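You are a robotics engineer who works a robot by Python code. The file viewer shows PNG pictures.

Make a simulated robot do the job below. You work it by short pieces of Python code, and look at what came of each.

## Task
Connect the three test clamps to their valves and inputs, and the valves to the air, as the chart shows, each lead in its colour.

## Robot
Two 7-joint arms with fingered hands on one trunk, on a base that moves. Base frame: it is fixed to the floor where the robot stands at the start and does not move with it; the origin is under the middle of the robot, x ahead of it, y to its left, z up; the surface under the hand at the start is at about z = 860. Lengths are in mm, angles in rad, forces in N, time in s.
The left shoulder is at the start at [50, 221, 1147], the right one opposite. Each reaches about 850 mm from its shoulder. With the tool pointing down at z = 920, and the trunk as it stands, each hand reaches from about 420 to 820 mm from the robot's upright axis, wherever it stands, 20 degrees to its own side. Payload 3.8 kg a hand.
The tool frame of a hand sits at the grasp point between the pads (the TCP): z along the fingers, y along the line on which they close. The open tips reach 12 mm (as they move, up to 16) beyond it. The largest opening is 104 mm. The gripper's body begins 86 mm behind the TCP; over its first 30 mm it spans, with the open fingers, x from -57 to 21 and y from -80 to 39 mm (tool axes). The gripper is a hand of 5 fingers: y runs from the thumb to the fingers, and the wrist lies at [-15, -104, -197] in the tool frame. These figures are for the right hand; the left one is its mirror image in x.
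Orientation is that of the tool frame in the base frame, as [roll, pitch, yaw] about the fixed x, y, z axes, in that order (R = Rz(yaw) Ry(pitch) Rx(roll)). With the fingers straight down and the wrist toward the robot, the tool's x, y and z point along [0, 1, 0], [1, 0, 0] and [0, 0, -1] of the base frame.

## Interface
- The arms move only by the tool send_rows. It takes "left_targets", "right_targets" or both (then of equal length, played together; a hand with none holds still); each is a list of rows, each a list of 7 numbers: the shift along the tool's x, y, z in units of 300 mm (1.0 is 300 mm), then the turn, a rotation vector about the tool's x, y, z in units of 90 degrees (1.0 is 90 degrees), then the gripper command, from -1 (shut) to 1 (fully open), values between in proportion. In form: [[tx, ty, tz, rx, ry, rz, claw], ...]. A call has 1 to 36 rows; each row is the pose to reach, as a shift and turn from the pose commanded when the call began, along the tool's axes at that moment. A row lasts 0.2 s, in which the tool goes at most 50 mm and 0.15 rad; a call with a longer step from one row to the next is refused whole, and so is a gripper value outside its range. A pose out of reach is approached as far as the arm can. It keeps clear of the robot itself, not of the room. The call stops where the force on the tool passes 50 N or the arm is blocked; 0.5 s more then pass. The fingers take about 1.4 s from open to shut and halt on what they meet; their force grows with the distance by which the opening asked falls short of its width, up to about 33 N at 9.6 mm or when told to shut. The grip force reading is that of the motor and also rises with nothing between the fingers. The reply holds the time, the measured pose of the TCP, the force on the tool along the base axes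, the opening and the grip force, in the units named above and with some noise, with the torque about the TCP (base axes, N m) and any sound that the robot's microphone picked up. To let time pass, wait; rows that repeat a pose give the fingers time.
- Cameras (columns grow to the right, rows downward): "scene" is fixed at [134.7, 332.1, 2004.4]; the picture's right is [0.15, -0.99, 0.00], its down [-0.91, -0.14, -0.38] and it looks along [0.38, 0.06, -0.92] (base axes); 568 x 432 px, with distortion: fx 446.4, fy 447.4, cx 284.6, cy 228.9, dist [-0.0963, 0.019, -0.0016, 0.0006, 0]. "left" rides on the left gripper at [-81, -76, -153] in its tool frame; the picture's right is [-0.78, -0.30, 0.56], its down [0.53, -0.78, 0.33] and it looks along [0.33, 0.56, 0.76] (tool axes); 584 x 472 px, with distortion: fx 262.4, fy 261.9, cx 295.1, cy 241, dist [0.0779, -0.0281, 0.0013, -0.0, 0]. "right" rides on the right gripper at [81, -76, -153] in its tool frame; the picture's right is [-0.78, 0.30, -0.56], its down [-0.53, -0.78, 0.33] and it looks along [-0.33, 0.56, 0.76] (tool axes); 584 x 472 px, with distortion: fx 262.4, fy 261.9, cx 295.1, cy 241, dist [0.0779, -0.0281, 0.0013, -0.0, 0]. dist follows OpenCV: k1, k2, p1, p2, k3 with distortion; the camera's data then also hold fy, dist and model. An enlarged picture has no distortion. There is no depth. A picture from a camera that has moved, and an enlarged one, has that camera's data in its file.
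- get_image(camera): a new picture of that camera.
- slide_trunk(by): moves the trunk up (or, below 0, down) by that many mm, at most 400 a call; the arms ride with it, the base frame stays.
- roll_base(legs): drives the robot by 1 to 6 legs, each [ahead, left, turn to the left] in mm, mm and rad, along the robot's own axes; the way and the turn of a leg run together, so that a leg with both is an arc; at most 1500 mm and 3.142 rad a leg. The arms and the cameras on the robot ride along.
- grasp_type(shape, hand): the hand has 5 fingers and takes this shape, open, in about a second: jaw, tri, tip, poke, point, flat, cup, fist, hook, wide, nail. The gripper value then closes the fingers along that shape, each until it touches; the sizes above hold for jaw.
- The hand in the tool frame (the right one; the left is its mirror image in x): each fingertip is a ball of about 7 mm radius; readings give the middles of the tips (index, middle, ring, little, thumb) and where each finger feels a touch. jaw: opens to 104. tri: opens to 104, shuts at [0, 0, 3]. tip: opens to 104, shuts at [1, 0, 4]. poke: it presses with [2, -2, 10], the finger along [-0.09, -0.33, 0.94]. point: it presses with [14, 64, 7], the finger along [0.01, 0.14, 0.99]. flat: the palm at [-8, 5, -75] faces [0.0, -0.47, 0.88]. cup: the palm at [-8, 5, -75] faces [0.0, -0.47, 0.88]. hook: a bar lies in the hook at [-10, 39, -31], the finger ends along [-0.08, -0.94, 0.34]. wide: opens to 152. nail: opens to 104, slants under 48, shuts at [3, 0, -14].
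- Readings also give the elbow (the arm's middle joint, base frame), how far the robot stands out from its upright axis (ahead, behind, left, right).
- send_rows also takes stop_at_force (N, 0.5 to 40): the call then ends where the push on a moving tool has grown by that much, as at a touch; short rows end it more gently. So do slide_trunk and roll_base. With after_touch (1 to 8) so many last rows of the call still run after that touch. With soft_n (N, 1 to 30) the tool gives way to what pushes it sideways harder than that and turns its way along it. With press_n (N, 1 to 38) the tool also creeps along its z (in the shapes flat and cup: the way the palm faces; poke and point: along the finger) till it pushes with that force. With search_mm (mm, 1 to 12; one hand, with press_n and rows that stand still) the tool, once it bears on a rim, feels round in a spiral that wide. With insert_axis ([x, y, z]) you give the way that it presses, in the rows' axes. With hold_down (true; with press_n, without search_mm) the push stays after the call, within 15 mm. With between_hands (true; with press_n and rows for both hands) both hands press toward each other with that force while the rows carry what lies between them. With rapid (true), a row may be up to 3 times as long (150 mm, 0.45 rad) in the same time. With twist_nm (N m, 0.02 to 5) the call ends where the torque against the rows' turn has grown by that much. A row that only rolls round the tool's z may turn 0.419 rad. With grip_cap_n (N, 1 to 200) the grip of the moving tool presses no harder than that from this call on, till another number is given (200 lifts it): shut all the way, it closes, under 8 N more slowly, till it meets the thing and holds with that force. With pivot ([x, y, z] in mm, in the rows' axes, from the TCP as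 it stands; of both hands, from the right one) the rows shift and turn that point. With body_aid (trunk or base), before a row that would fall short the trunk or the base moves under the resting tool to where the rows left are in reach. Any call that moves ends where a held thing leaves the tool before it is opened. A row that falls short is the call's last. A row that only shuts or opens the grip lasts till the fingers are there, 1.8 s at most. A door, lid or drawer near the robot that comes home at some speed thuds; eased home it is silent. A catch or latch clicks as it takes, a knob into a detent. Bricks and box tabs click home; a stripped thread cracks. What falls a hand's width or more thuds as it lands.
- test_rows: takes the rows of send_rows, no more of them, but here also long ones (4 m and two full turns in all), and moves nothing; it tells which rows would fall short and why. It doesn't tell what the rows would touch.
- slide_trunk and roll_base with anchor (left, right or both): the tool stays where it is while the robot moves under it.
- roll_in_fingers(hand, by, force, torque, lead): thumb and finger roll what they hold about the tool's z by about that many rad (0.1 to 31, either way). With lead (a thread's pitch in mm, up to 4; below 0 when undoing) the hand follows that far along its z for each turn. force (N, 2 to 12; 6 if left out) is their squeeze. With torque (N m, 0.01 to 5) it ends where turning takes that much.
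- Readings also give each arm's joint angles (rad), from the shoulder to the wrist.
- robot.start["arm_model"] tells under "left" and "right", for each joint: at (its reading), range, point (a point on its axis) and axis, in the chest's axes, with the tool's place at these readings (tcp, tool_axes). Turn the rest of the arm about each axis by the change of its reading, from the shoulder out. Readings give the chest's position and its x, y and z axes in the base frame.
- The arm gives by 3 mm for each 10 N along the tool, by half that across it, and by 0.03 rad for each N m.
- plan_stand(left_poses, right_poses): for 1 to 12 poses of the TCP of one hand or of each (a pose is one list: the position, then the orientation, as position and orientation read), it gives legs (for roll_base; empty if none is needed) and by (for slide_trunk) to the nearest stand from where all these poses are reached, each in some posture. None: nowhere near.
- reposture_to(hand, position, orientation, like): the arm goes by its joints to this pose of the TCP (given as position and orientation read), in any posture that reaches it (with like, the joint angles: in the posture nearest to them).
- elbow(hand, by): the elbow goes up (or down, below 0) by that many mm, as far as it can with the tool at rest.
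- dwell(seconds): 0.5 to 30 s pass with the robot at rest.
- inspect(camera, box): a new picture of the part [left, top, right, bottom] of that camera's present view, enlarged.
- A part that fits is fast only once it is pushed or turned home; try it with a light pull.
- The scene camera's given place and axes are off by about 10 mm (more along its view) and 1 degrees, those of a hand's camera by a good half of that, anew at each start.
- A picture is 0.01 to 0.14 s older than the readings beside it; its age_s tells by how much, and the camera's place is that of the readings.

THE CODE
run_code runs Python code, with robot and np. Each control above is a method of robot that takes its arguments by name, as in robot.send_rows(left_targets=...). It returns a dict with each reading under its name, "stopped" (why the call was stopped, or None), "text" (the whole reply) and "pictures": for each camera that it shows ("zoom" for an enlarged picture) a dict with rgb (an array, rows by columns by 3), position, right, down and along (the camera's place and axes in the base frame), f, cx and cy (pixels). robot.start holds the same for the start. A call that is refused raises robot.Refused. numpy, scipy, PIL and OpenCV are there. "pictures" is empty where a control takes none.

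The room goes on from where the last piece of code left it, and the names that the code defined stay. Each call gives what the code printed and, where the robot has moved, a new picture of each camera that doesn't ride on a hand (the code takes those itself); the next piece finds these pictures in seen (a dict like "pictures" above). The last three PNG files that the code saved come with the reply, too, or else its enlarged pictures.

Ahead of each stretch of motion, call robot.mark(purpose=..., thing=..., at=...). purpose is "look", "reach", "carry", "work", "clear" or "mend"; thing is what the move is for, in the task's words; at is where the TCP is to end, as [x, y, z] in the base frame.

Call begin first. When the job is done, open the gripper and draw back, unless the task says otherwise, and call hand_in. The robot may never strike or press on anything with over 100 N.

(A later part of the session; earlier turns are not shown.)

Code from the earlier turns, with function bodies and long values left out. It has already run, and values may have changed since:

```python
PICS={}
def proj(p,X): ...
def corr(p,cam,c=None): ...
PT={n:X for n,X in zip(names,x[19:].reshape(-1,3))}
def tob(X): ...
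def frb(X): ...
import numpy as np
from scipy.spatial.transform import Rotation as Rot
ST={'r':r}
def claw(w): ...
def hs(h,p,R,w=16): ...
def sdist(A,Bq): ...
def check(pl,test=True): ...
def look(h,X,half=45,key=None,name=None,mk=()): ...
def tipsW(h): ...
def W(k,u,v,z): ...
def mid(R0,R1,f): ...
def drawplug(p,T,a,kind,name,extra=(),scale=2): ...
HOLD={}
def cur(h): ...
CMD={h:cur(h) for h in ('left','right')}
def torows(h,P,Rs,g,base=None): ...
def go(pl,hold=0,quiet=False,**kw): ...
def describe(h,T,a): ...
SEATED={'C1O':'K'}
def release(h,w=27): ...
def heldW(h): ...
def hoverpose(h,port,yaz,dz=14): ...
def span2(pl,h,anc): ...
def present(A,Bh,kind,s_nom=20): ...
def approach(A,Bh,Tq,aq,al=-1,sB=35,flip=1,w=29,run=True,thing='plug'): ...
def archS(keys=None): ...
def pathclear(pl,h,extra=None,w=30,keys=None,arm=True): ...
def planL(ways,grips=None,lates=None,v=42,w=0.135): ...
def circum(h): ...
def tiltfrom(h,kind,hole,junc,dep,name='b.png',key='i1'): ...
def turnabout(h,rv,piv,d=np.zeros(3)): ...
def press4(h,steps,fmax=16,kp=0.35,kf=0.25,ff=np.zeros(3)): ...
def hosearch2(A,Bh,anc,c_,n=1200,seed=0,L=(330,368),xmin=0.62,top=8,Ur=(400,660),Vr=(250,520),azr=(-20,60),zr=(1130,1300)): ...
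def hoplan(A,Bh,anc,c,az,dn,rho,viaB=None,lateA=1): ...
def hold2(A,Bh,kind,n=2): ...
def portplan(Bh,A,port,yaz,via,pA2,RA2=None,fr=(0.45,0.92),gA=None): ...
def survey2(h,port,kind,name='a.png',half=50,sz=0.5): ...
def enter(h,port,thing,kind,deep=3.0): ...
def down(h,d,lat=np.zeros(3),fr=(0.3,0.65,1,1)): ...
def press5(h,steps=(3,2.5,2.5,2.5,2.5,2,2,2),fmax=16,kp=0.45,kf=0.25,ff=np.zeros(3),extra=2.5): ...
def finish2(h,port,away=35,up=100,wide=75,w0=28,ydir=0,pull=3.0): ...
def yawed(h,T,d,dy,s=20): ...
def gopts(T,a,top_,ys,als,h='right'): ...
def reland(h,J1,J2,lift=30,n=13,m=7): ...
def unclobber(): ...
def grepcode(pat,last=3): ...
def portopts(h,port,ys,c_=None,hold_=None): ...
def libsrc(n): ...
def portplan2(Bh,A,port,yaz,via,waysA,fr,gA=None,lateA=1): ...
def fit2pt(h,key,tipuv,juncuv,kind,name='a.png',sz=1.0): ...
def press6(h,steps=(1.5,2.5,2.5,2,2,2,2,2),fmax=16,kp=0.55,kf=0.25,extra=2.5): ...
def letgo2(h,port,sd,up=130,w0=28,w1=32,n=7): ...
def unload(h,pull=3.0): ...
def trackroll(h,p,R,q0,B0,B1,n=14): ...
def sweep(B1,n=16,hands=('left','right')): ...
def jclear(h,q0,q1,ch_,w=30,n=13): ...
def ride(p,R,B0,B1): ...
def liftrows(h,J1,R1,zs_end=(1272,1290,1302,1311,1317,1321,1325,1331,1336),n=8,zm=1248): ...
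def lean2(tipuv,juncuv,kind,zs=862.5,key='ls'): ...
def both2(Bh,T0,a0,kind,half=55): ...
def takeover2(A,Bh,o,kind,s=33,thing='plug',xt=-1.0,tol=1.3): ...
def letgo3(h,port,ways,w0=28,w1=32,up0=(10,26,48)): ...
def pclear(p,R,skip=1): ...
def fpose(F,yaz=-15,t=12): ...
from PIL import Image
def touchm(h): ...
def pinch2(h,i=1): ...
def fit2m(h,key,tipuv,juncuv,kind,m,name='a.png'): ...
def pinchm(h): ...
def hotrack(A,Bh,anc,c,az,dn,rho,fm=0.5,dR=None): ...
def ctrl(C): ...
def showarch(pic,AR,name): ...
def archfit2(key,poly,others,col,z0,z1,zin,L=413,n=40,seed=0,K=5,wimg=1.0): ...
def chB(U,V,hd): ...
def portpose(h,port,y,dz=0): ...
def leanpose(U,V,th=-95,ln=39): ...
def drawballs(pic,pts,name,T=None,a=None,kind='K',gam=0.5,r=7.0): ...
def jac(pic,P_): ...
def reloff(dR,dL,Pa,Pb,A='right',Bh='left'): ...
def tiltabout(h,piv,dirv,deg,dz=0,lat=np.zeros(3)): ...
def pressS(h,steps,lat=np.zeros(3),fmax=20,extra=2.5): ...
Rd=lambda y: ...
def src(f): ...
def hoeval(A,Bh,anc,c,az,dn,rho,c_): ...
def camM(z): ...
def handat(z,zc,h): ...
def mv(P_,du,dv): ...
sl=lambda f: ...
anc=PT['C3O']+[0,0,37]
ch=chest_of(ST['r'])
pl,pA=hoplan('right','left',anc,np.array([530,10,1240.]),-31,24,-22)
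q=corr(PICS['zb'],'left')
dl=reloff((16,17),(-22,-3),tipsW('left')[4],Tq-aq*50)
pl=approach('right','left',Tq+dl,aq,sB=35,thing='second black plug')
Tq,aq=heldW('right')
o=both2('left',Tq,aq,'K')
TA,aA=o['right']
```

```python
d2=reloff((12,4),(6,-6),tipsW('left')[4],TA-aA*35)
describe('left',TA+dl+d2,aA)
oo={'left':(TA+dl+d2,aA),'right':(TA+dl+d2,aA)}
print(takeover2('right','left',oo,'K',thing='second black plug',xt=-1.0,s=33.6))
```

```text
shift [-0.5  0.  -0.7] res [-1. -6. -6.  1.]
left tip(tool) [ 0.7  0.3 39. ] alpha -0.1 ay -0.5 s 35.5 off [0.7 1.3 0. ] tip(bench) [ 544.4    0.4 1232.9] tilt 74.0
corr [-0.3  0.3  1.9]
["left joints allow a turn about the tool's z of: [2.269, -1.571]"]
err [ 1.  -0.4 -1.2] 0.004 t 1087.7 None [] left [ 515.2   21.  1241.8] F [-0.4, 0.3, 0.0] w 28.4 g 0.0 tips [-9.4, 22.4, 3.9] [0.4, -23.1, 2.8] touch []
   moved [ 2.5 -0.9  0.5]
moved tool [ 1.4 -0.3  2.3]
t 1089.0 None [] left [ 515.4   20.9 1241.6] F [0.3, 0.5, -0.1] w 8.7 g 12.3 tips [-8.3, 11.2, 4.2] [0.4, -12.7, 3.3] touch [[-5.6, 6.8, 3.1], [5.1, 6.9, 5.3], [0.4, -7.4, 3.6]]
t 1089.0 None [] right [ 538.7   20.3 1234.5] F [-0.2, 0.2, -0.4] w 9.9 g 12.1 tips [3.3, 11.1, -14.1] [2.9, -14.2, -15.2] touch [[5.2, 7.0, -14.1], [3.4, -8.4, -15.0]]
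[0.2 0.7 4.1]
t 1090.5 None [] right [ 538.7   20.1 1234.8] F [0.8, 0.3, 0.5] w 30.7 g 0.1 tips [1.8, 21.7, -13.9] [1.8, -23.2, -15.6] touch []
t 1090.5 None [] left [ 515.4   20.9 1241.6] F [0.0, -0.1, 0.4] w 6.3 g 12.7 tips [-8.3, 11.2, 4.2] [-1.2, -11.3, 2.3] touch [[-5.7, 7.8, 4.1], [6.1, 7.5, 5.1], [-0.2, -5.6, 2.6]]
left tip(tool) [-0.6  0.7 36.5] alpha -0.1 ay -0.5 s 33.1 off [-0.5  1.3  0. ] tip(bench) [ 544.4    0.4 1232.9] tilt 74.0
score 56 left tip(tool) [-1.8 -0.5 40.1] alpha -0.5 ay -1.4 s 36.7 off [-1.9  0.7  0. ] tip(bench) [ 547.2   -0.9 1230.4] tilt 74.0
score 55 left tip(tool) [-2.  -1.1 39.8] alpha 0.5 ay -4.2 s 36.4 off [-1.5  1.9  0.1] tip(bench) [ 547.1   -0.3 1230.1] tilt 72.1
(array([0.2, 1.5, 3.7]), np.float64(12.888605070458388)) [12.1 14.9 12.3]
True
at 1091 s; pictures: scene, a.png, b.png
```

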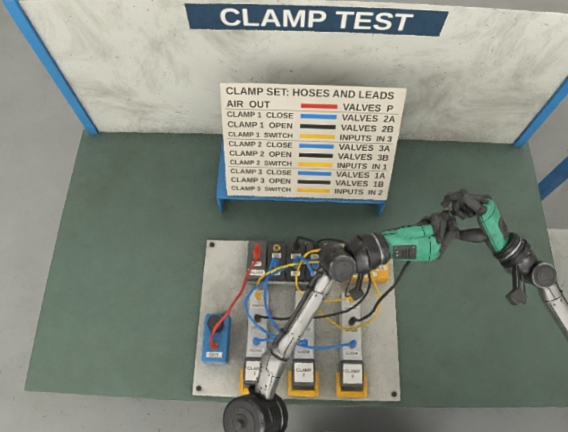

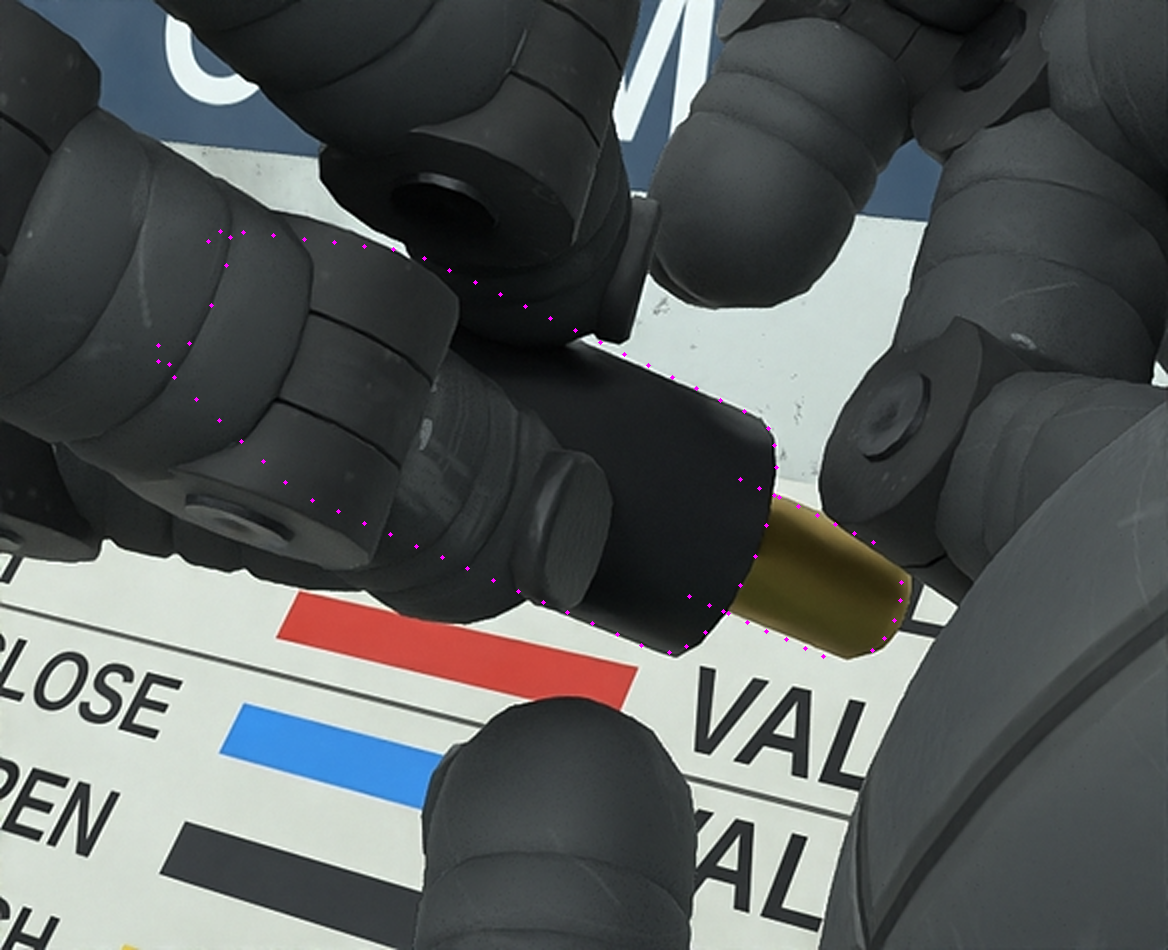

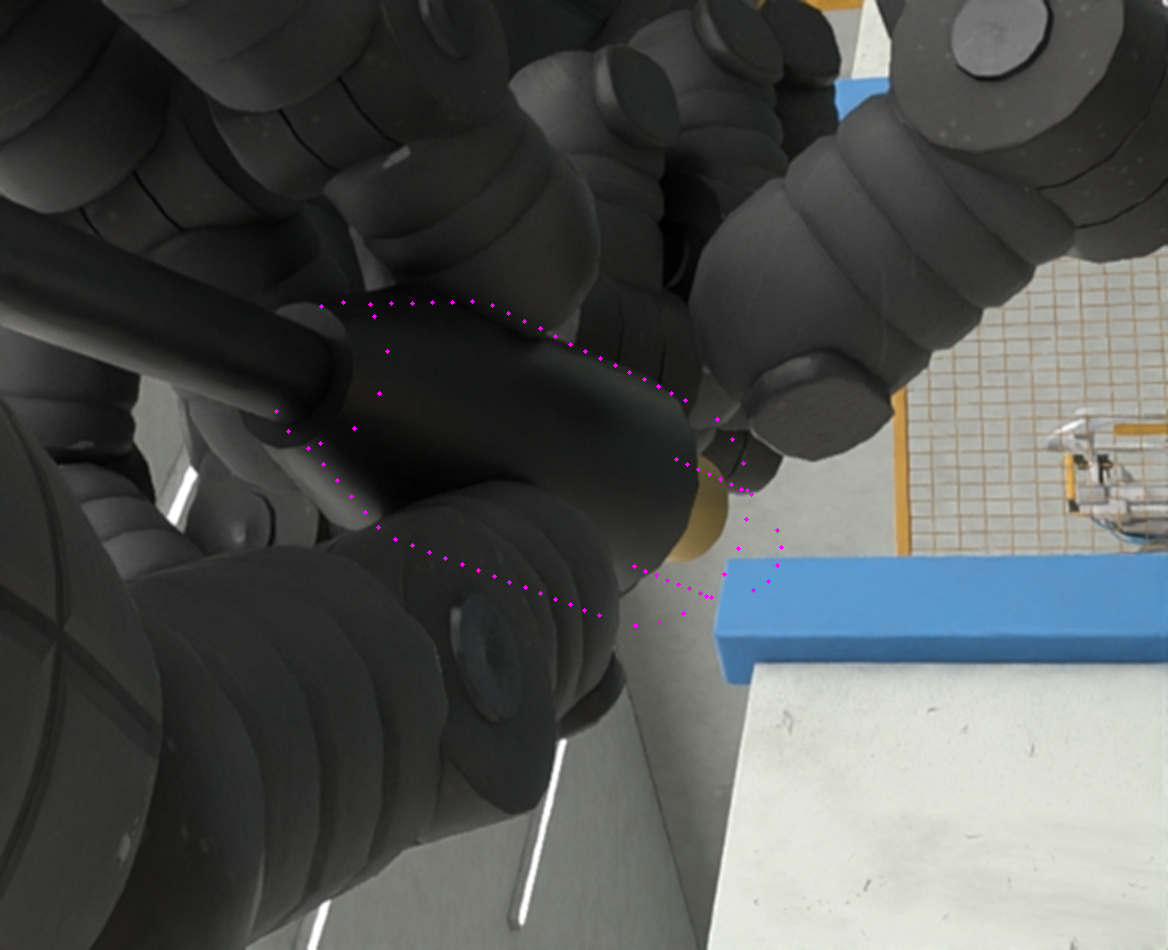

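```python
HOLD['left']=(np.array([0,1.5,36.5]),np.array([0,0,1.]))
T,a=fit2pt('left','zleft',(691,508),(297,374),'K',sz=2.5)
portopts('left','1B',(0,-10,-20,-25,-30),hold_=HOLD['left'])
pL,RL=cur('left'); pR,RR=cur('right'); Tl,al=heldW('left'); Tt,at=HOLD['left']
pH,RH=hoverpose('left','1B',-24); R1=hoverpose('left','1B',-12)[1]; print(tob(pH))
wL=[(pL-al*20,RL),(pL-al*42,RL),(frb([510,170,1232]),mid(RL,R1,0.45)),(frb([552,290,1160]),mid(RL,R1,0.9)),(frb([573,334,1085]),R1),(frb([574,336,1025]),mid(R1,RH,0.6)),(frb([572,336,995]),RH),(pH,RH)]
wR=[(pR-RR[:,2]*40,RR),(frb([505,-110,1230]),RR),(frb([440,-230,1190]),mid(RR,Rd(-10),0.25))]
pl=planL({'left':wL,'right':wR},{'right':claw(45)},{'right':1},v=36); check(pl)
pathclear(pl,'left',None,16,arm=True)
print('tip',[round(sdist(np.r_[(p_+R_@HOLD['left'][0]),4][None],archS())) for p_,R_ in zip(pl['left'][0],pl['left'][1].as_matrix())])
print(span2(pl,'left',anc))
print([round(sdist(np.array([np.r_[p_+R_@(Tt-at*k),r_] for k,r_ in ((3,4),(18,8),(28,8))]),hs('right',q_,S_,30))) for p_,R_,q_,S_ in zip(pl['left'][0],pl['left'][1].as_matrix(),pl['right'][0],pl['right'][1].as_matrix())][:8])
print([tob(p_).round().astype(int).tolist() for p_ in pl['left'][0]])
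```

```text
left tip(tool) [ 0.   3.1 37.9] alpha -0.6 ay 0.7 s 34.6 off [-0.2  3.  -0. ] tip(bench) [ 544.6   -2.2 1234. ] tilt 75.0
axis [ 76.8 -58.5 -25.9] tipd [11.7 12.6 13.9] res [-0.  -1.3 -3.1  0.6]
1B 0 [(0.73, {'R': 15, 'B1': 24, 'B2': 10, 'Y2': 13}, 54, (48.5, 'valves')), (0.73, {'R': 2, 'B1': 16, 'B2': 0, 'Y2': 5, 'B3': 13}, 35, (21.5, 'valves'))]
1B -10 [(0.65, {'R': 19, 'B2': 9, 'Y2': 18}, 46, (48.5, 'valves')), (0.65, {'R': 6, 'B1': 20, 'B2': -1, 'Y2': 9, 'B3': 12}, 27, (21.5, 'valves'))]
1B -20 [(0.54, {'R': 12, 'B2': 11, 'Y2': 23}, 43, (48.5, 'valves')), (0.54, {'R': 6, 'B2': 2, 'Y2': 16, 'B3': 21}, 24, (21.5, 'valves'))]
1B -25 [(0.47, {'R': 8, 'B2': 13}, 77, (48.5, 'valves')), (0.46, {'R': 2, 'B2': 5, 'Y2': 19}, 37, (21.5, 'valves'))]
1B -30 [(0.38, {'R': 5, 'B2': 15}, 74, (48.5, 'valves')), (0.37, {'R': -1, 'K1': 24, 'B2': 8, 'Y2': 23}, 50, (21.5, 'valves'))]
[566.3 336.7 977.9]
left N 23 clear 22 (48.6, 'valves', [8.5, 15.0, 3.0]) track (0.63, 0.59, 48) [1.31, 0.75, -0.67, 0.83, 1.22, -1.26, -0.48]
right N 23 clear 0 (99.0, 'table', [2.0, 22.465838509316768, -14.0]) track (0.18, 0.51, 66) [1.12, 1.1, -0.73, 1.82, 1.85, -0.49, 0.04]
arm-arm 0 15
every row is in reach
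left fingertips at the last pose, as now bent (base frame): [[526.0, 389.0, 975.0], [530.0, 407.0, 974.0], [522.0, 427.0, 1043.0], [526.0, 439.0, 1048.0], [507.0, 403.0, 976.0]]
right fingertips at the last pose, as now bent (base frame): [[474.0, -178.0, 1216.0], [452.0, -217.0, 1214.0], [458.0, -234.0, 1210.0], [462.0, -246.0, 1209.0], [442.0, -190.0, 1187.0]]
[[104, 99, 1.03, 102], [109, 99, 0.94, 114], [108, 99, 0.92, 118], [119, 99, 0.88, 127], [133, 99, 0.86, 124], [147, 99, 0.84, 130], [156, 99, 0.83, 134], [152, 99, 0.83, 136], [147, 99, 0.85, 149], [140, 99, 0.89, 161], [133, 99, 0.93, 172], [126, 99, 0.98, 192], [119, 99, 1.01, 201], [112, 99, 0.96, 208], [106, 99, 0.92, 202], [101, 99, 0.79, 185], [98, 99, 0.64, 159], [82, 99, 0.52, 131], [57, 99, 0.5, 111], [36, 99, 0.48, 89], [19, 76, 0.43, 100], [11, 55, 0.46, 83], [9, 49, 0.48, 52]]
tip [222, 217, 202, 189, 179, 170, 162, 154, 147, 140, 134, 128, 118, 108, 99, 92, 87, 73, 54, 46, 42, 41, 41]
[334, 329, 321, 317, 315, 313, 312, 311, 310, 309, 309, 309, 308, 308, 308, 309, 310, 308, 299, 287, 276, 270, 267]
[7, 16, 44, 70, 96, 123, 151, 181]
[[511, 27, 1245], [490, 41, 1252], [486, 73, 1253], [489, 95, 1250], [493, 110, 1248], [496, 123, 1245], [500, 136, 1242], [504, 149, 1238], [508, 164, 1234], [513, 182, 1228], [518, 199, 1222], [523, 215, 1215], [529, 231, 1206], [535, 248, 1195], [542, 266, 1181], [551, 288, 1162], [561, 310, 1137], [570, 327, 1108], [573, 335, 1075], [574, 336, 1040], [573, 336, 1005], [569, 336, 984], [566, 337, 978]]
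at 1091 s; pictures: scene, a.png
```

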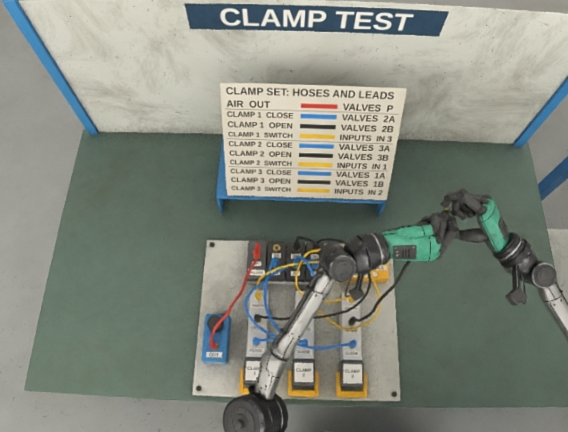

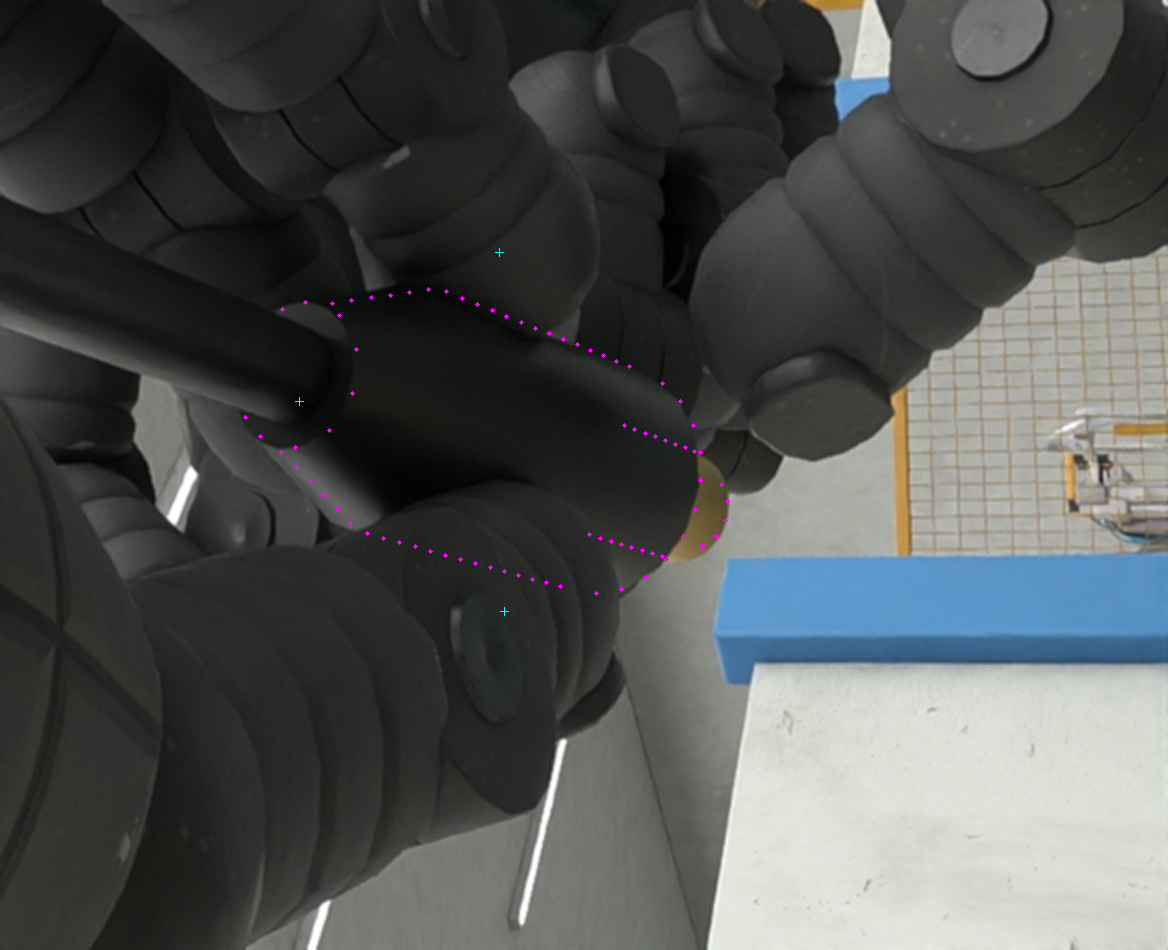

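```python
robot.mark(purpose='carry',thing='black plug to VALVES 1B',at=[float(x) for x in pH])
go(pl,hold=1); Hk=HOLD['left']; print(circum('left'))
T,a,X=survey2('left','1B','K')
z=look('scene',frb([470,270,1000]),170,'sc1'); Image.fromarray(z['rgb']).resize((1136,864),Image.LANCZOS).save('b.png')
```

```text
["left joints allow a turn about the tool's z of: [0.175, -1.92]", "right joints allow a turn about the tool's z of: [0.0, -2.793]"]
err [ 4.2 -0.  -1.6] 0.005 t 1095.6 None [] left [564.1 336.3 980.4] F [-0.3, 0.2, -0.8] w 3.5 g 12.3 tips [-10.4, 11.4, 4.8] [-1.2, -11.3, 2.3] touch [[-7.1, 6.7, 4.1], [5.1, 5.6, 6.2], [-0.5, -5.7, 3.3]]
err [ 1.7 -0.2 -1.4] 0.008 t 1095.6 None [] right [ 438.6 -229.1 1191.3] F [0.4, 0.3, -0.4] w 44.3 g 0.0 tips [1.0, 29.1, -14.2] [1.5, -29.6, -14.9] touch []
(array([-1.9,  1.6,  4.1]), np.float64(12.93968783402857))
score 28 left tip(tool) [-1.   2.  37.9] alpha 0.1 ay -1.3 s 34.2 off [0.1 3.3 0.1] tip(bench) [562.7 334.6 941.5] tilt 2.4
  socket shift [-0.8  0.  -0.4]  tip-hole [-4.9 -0.6 15.9]  axis [ -4.1  -0.1 -99.9] hole px [714.6 505.9]
at 1096 s; pictures: scene, a.png, b.png
```

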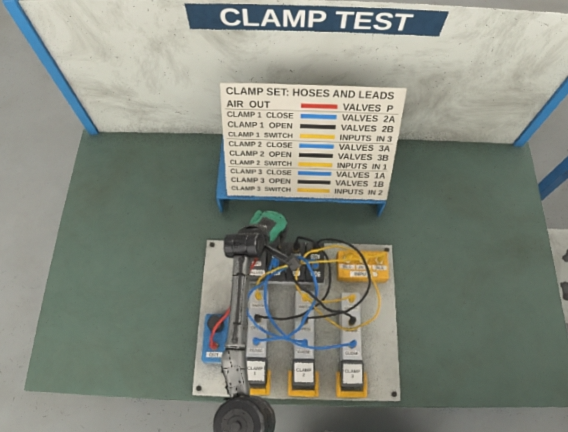

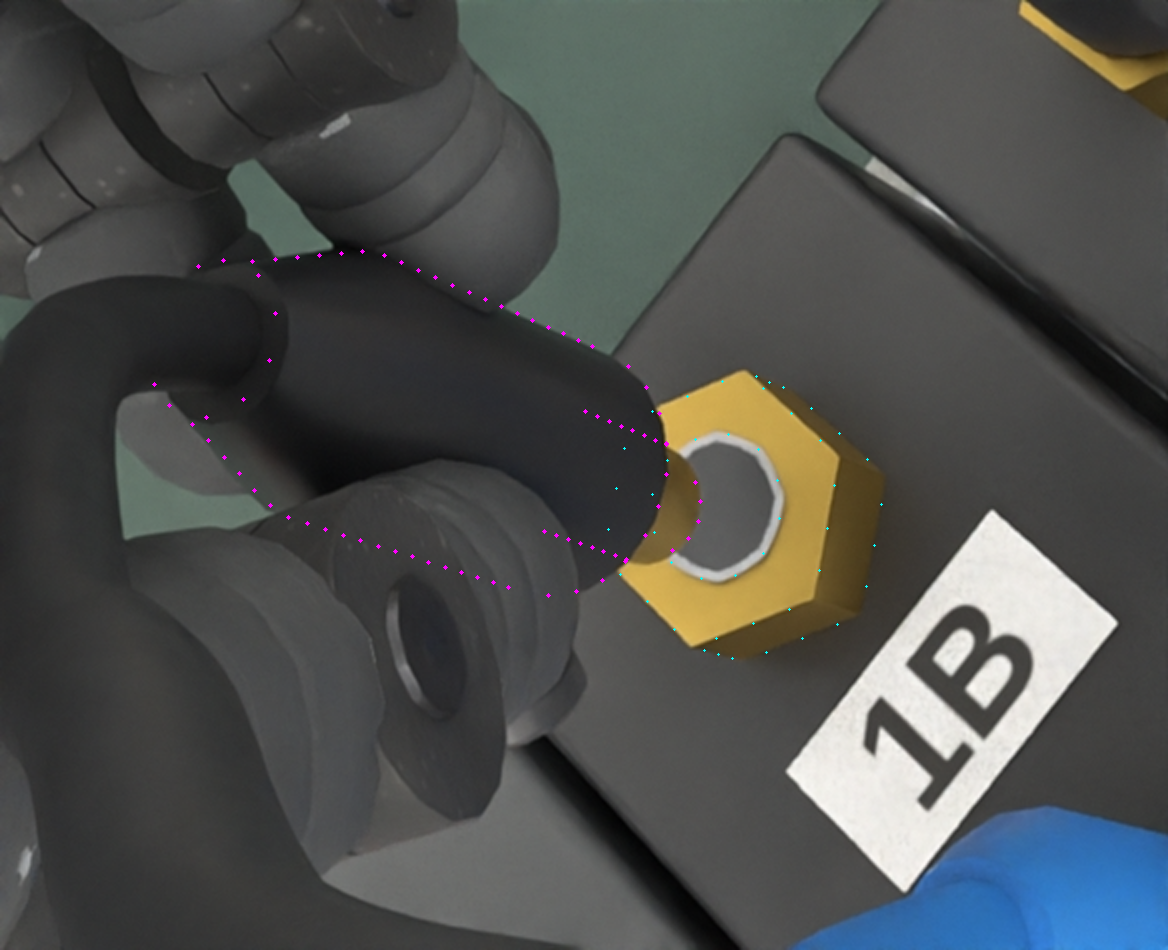

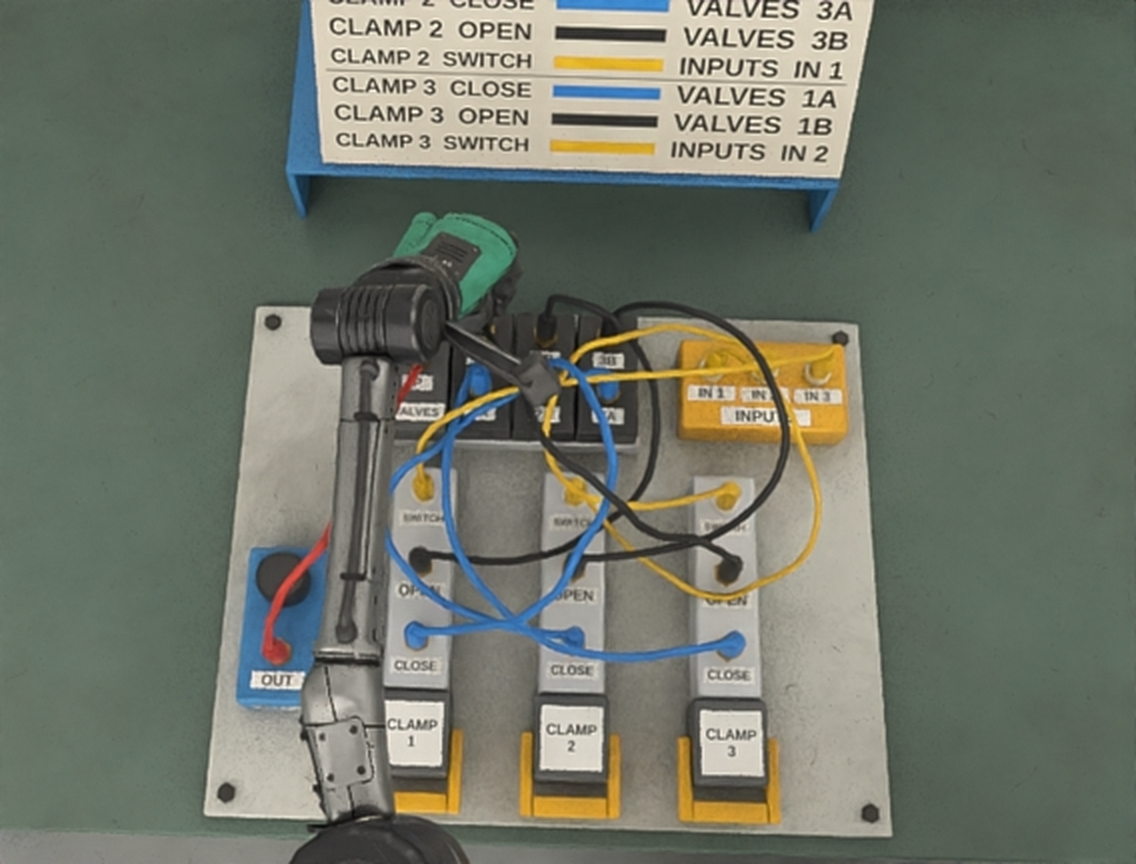

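```python
print(ST['r']['left_fingertips'])
T,a=fit2pt('left','last_left',(664,506),(227,344),'K',name='a.png',sz=1.5)
X=W('last_left',718,507,X[2]+0.3); print(tob(X),tob(T-X))
```

```text
[[-10.4, 11.4, 4.8], [8.7, 9.0, 5.2], [24.6, -4.3, -66.2], [36.9, -5.2, -71.1], [-1.2, -11.3, 2.3]]
left tip(tool) [-1.6  1.6 37.1] alpha -0.7 ay -0.2 s 33.4 off [-1.   2.3  0. ] tip(bench) [562.2 334.3 942.3] tilt 1.0
axis [  -1.7    0.5 -100. ] tipd [12.8 12.9 13.1] res [ 0.1 -0.2 -1.1 -0.6]
[567.2 335.1 925.9] [-5.1 -0.8 16.5]
at 1096 s; pictures: a.png
```

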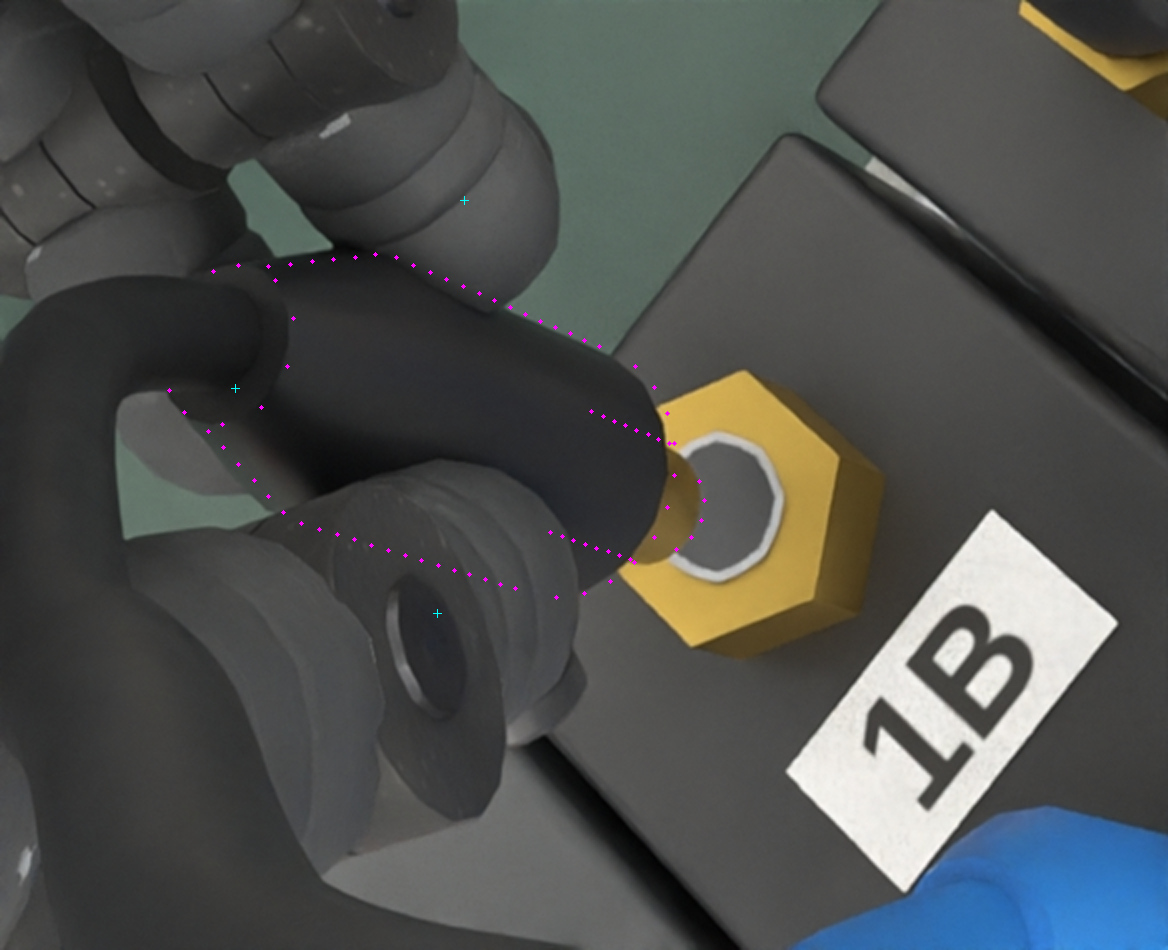

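```python
T,a=fit2pt('left','last_left',(659,506),(223,343),'K',name='b.png',sz=1.5)
enter('left','1B','black plug into VALVES 1B','K',deep=3)
print(ST['r']['left_fingertips'],ST['r'].get('left_touch'))
```

```text
left tip(tool) [-1.5  1.6 36.5] alpha -1.0 ay -0.1 s 32.8 off [-1.   2.2  0. ] tip(bench) [562.2 334.4 942.9] tilt 0.9
axis [  -1.4    0.8 -100. ] tipd [12.9 13.  13. ] res [ 0.  -0.2 -0.9 -0.4]
tip [-1.3 -0.   3.2] F [-0.   1.6 -1. ] g 12.0 None
tip [-0.1  0.3 -1.8] F [ 1.2 -0.   1.9] grip [-0.2  0.9 30.4] (array([-1.5,  1.3,  4.3]), np.float64(12.767609948068326))
[[-9.6, 11.1, 4.6], [8.7, 9.0, 5.2], [24.6, -4.3, -66.2], [36.9, -5.2, -71.1], [-1.7, -11.5, 3.0]] [[-7.4, 8.2, 5.0], [4.9, 5.9, 6.6], None, None, [-0.9, -6.6, 2.8]]
at 1098 s; pictures: scene, b.png, a.png
```

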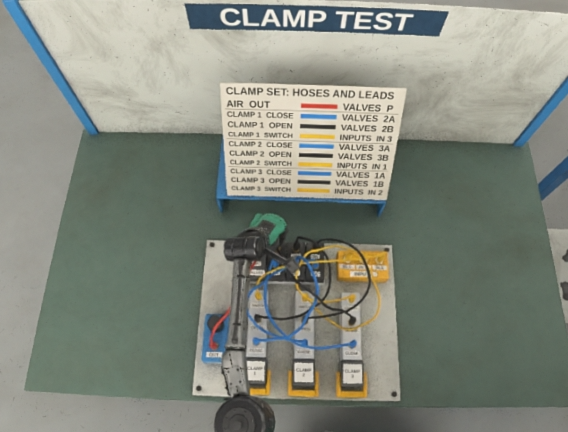

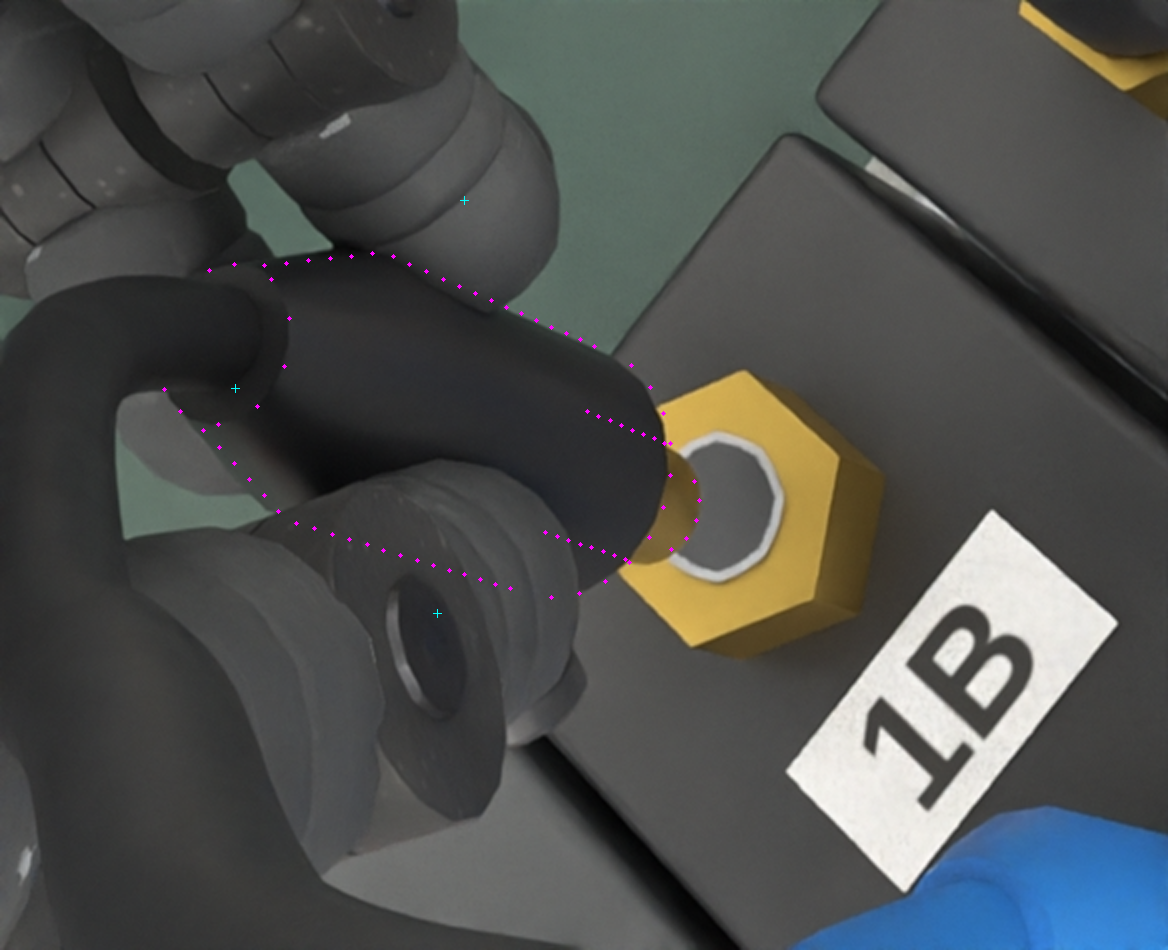

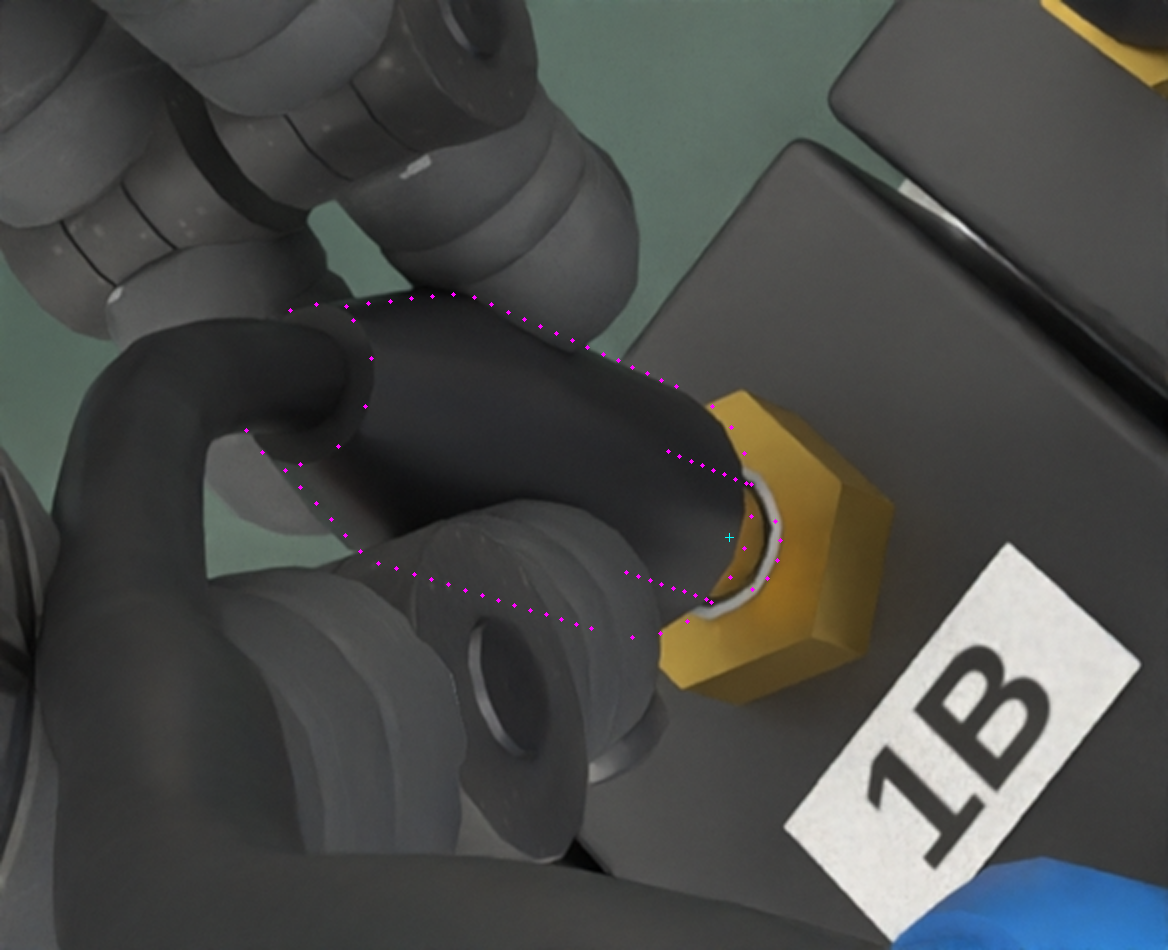

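```python
T_,a_,Xh=tiltfrom('left','K',(713,539),(309,384),2.5)
tl=np.degrees(np.arccos(-a_[2]))
if tl<3.3:
    X=Xh; ok=press5('left',steps=(2.5,2.5,2.5,2.5,2.5,2,2,2,2,2)); print(ok)
    z=look('left',X+[0,0,18],50,'i1'); drawplug(z,*heldW('left'),'K','a.png',[X])
```

```text
hole [0.8 0.8 0. ] axis [   1.5    1.2 -100. ]
left tip(tool) [-0.6  2.2 37.2] alpha -1.9 ay 0.3 s 33.2 off [-0.6  2.7  0. ] tip(bench) [568.1 336.  923.4] tilt 1.1
tip [ 2.7  0.7 -3.9] grip [1.9 0.5] [-1.3  1. ] F [1.4 4.  4.1] None []
tip [ 3.1  1.3 -6.1] grip [2.  0.2] [-2.3  1.1] F [1.9 2.3 6. ] None []
tip [ 2.6  1.7 -7.8] grip [1.5 0.6] [-2.3  1.1] F [3.5 2.5 5.5] None []
tip [ 1.9  1.7 -8.2] grip [0.7 0.6] [-2.3  1.1] F [3.5 2.7 9.1] None []
tip [ 2.2  1.9 -8.7] grip [1.  0.9] [-2.3  1.1] F [ 2.3  1.8 11.2] None []
tip [ 3.5  0.1 -9.2] grip [ 2.2 -0.9] [-2.3  1.1] F [ 2.8  2.7 13.5] None []
tip [  1.9   2.  -12.2] grip [0.6 1. ] [-2.3  1.1] F [ 1.8  0.4 10.8] None ['heard: snap']
tip [  0.7   1.2 -12.8] grip [-0.6  0.2] [-2.3  1.1] F [ 3.1  1.1 13.9] None []
True
at 1104 s; pictures: scene, b.png, a.png
```

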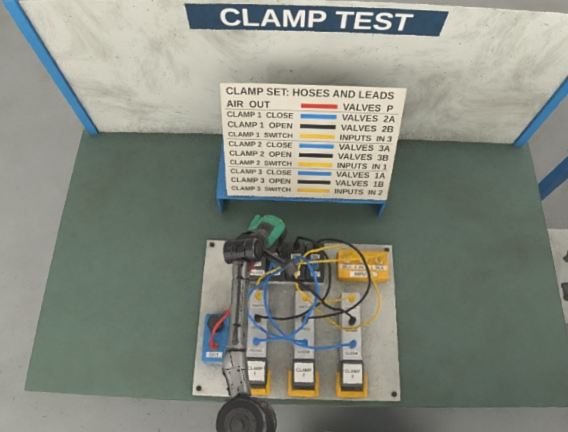

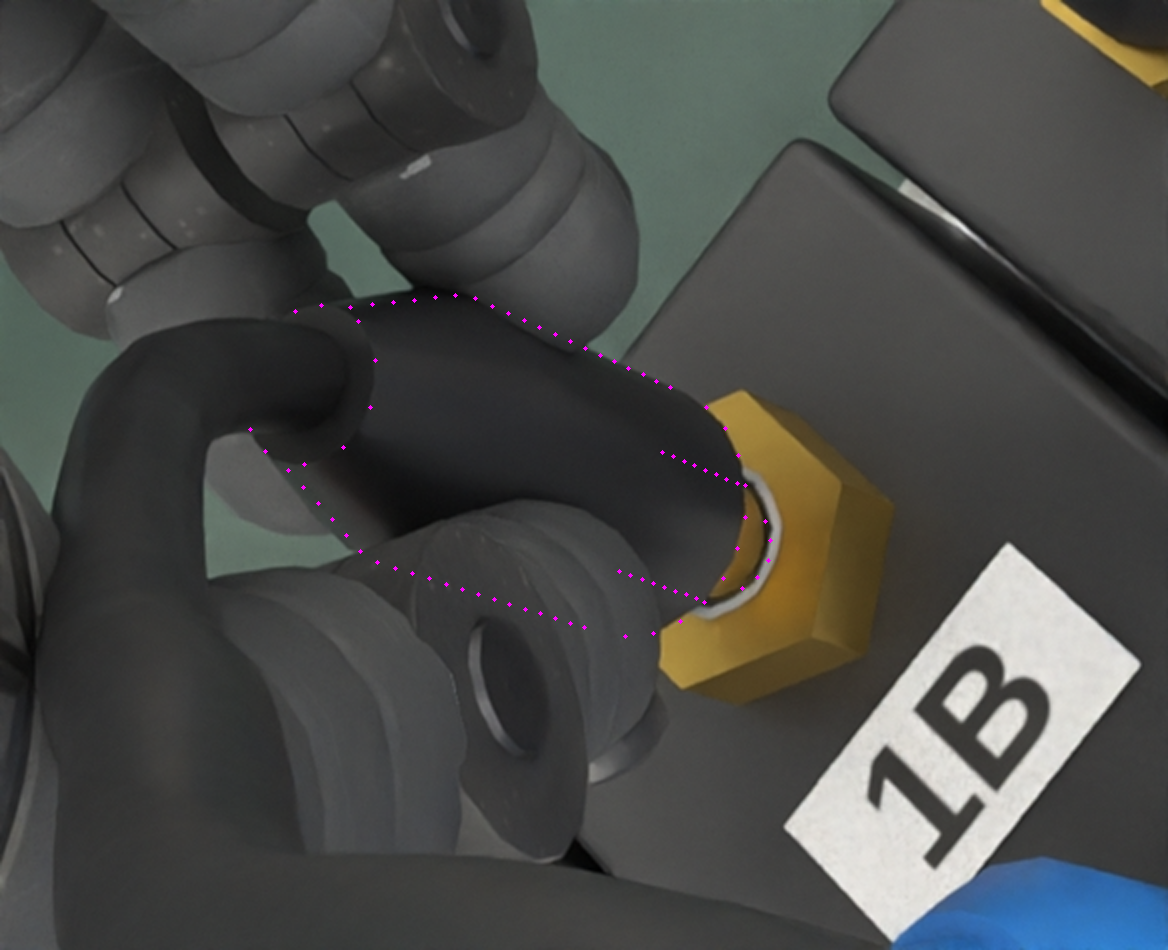

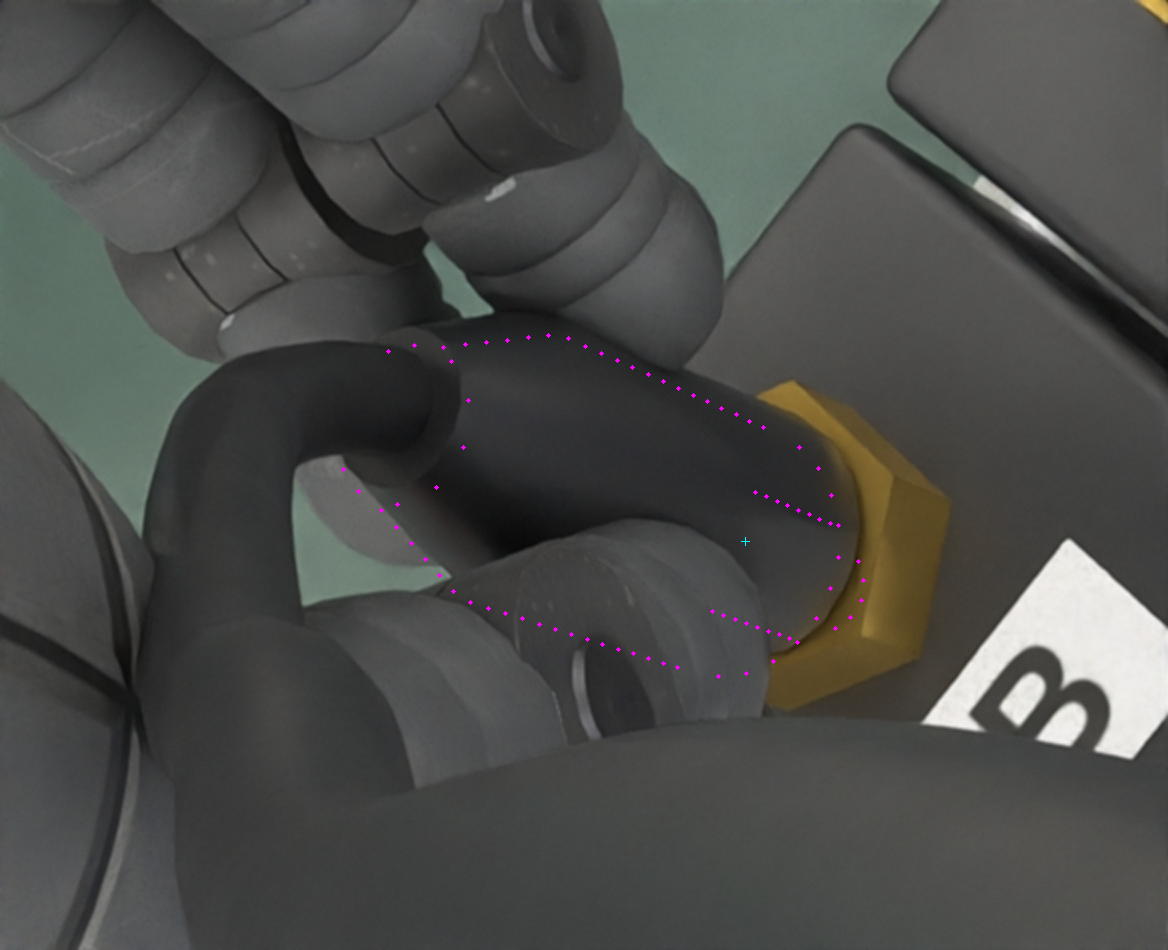

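```python
unload('left',6)
SEATED['1B']='K3'
p,R=CMD['left']; sd=frb(np.array([8,16,0.]))
robot.mark(purpose='clear',thing='plug in VALVES 1B',at=(cur('left')[0]+[0,0,150]+sd).tolist())
release('left',27); p,R=CMD['left']
Rtop=Rot.from_rotvec([0,0,np.radians(8)]).as_matrix()@R
zz=np.array([6,15,25,36,50,64,75])/75*150; ff=[0,0.2,0.5,0.8,0.95,1,1]; fr=[0,0,0,0.15,0.5,0.85,1]
pl={'left':(np.array([p+[0,0,z]+sd*f for z,f in zip(zz,ff)]),Rot.from_matrix([mid(R,Rtop,f) for f in fr]),np.array([claw(w) for w in np.linspace(27,31,7)]))}
t_=robot.test_rows(left_targets=torows('left',*pl['left'])); print(t_['text'][:300])
if 'every row is in reach' in t_['text']:
    go(pl)
    z=look('left',PT['1B']+[0,0,60],150,'l1'); Image.fromarray(z['rgb']).resize((1168,944)).save('a.png')
    z=look('scene',frb([470,270,1000]),170,'sc1'); Image.fromarray(z['rgb']).resize((1136,864),Image.LANCZOS).save('b.png')
```

```text
pull: tip [  0.6   2.2 -11.9] F [ 5.2 -0.1 -3.8] []
t 1106.0 None [] left [568.6 339.4 950.6] F [-0.6, 0.2, 0.4] w 31.3 g 0.1 tips [-9.0, 20.6, 4.1] [0.9, -25.4, 2.8] touch []
every row is in reach
left fingertips at the last pose, as now bent (base frame): [[547.0, 410.0, 1098.0], [551.0, 427.0, 1098.0], [527.0, 448.0, 1158.0], [527.0, 459.0, 1164.0], [504.0, 426.0, 1099.0]]
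["left joints allow a turn about the tool's z of: [0.175, -1.571]"]
err [0.4 0.2 0.7] 0.005 t 1108.1 None [] left [ 575.8  354.6 1102.3] F [0.6, -0.3, 0.3] w 31.9 g 0.1 tips [-9.4, 21.4, 4.2] [-0.3, -24.8, 3.1] touch []
at 1108 s; pictures: scene, a.png, b.png
```

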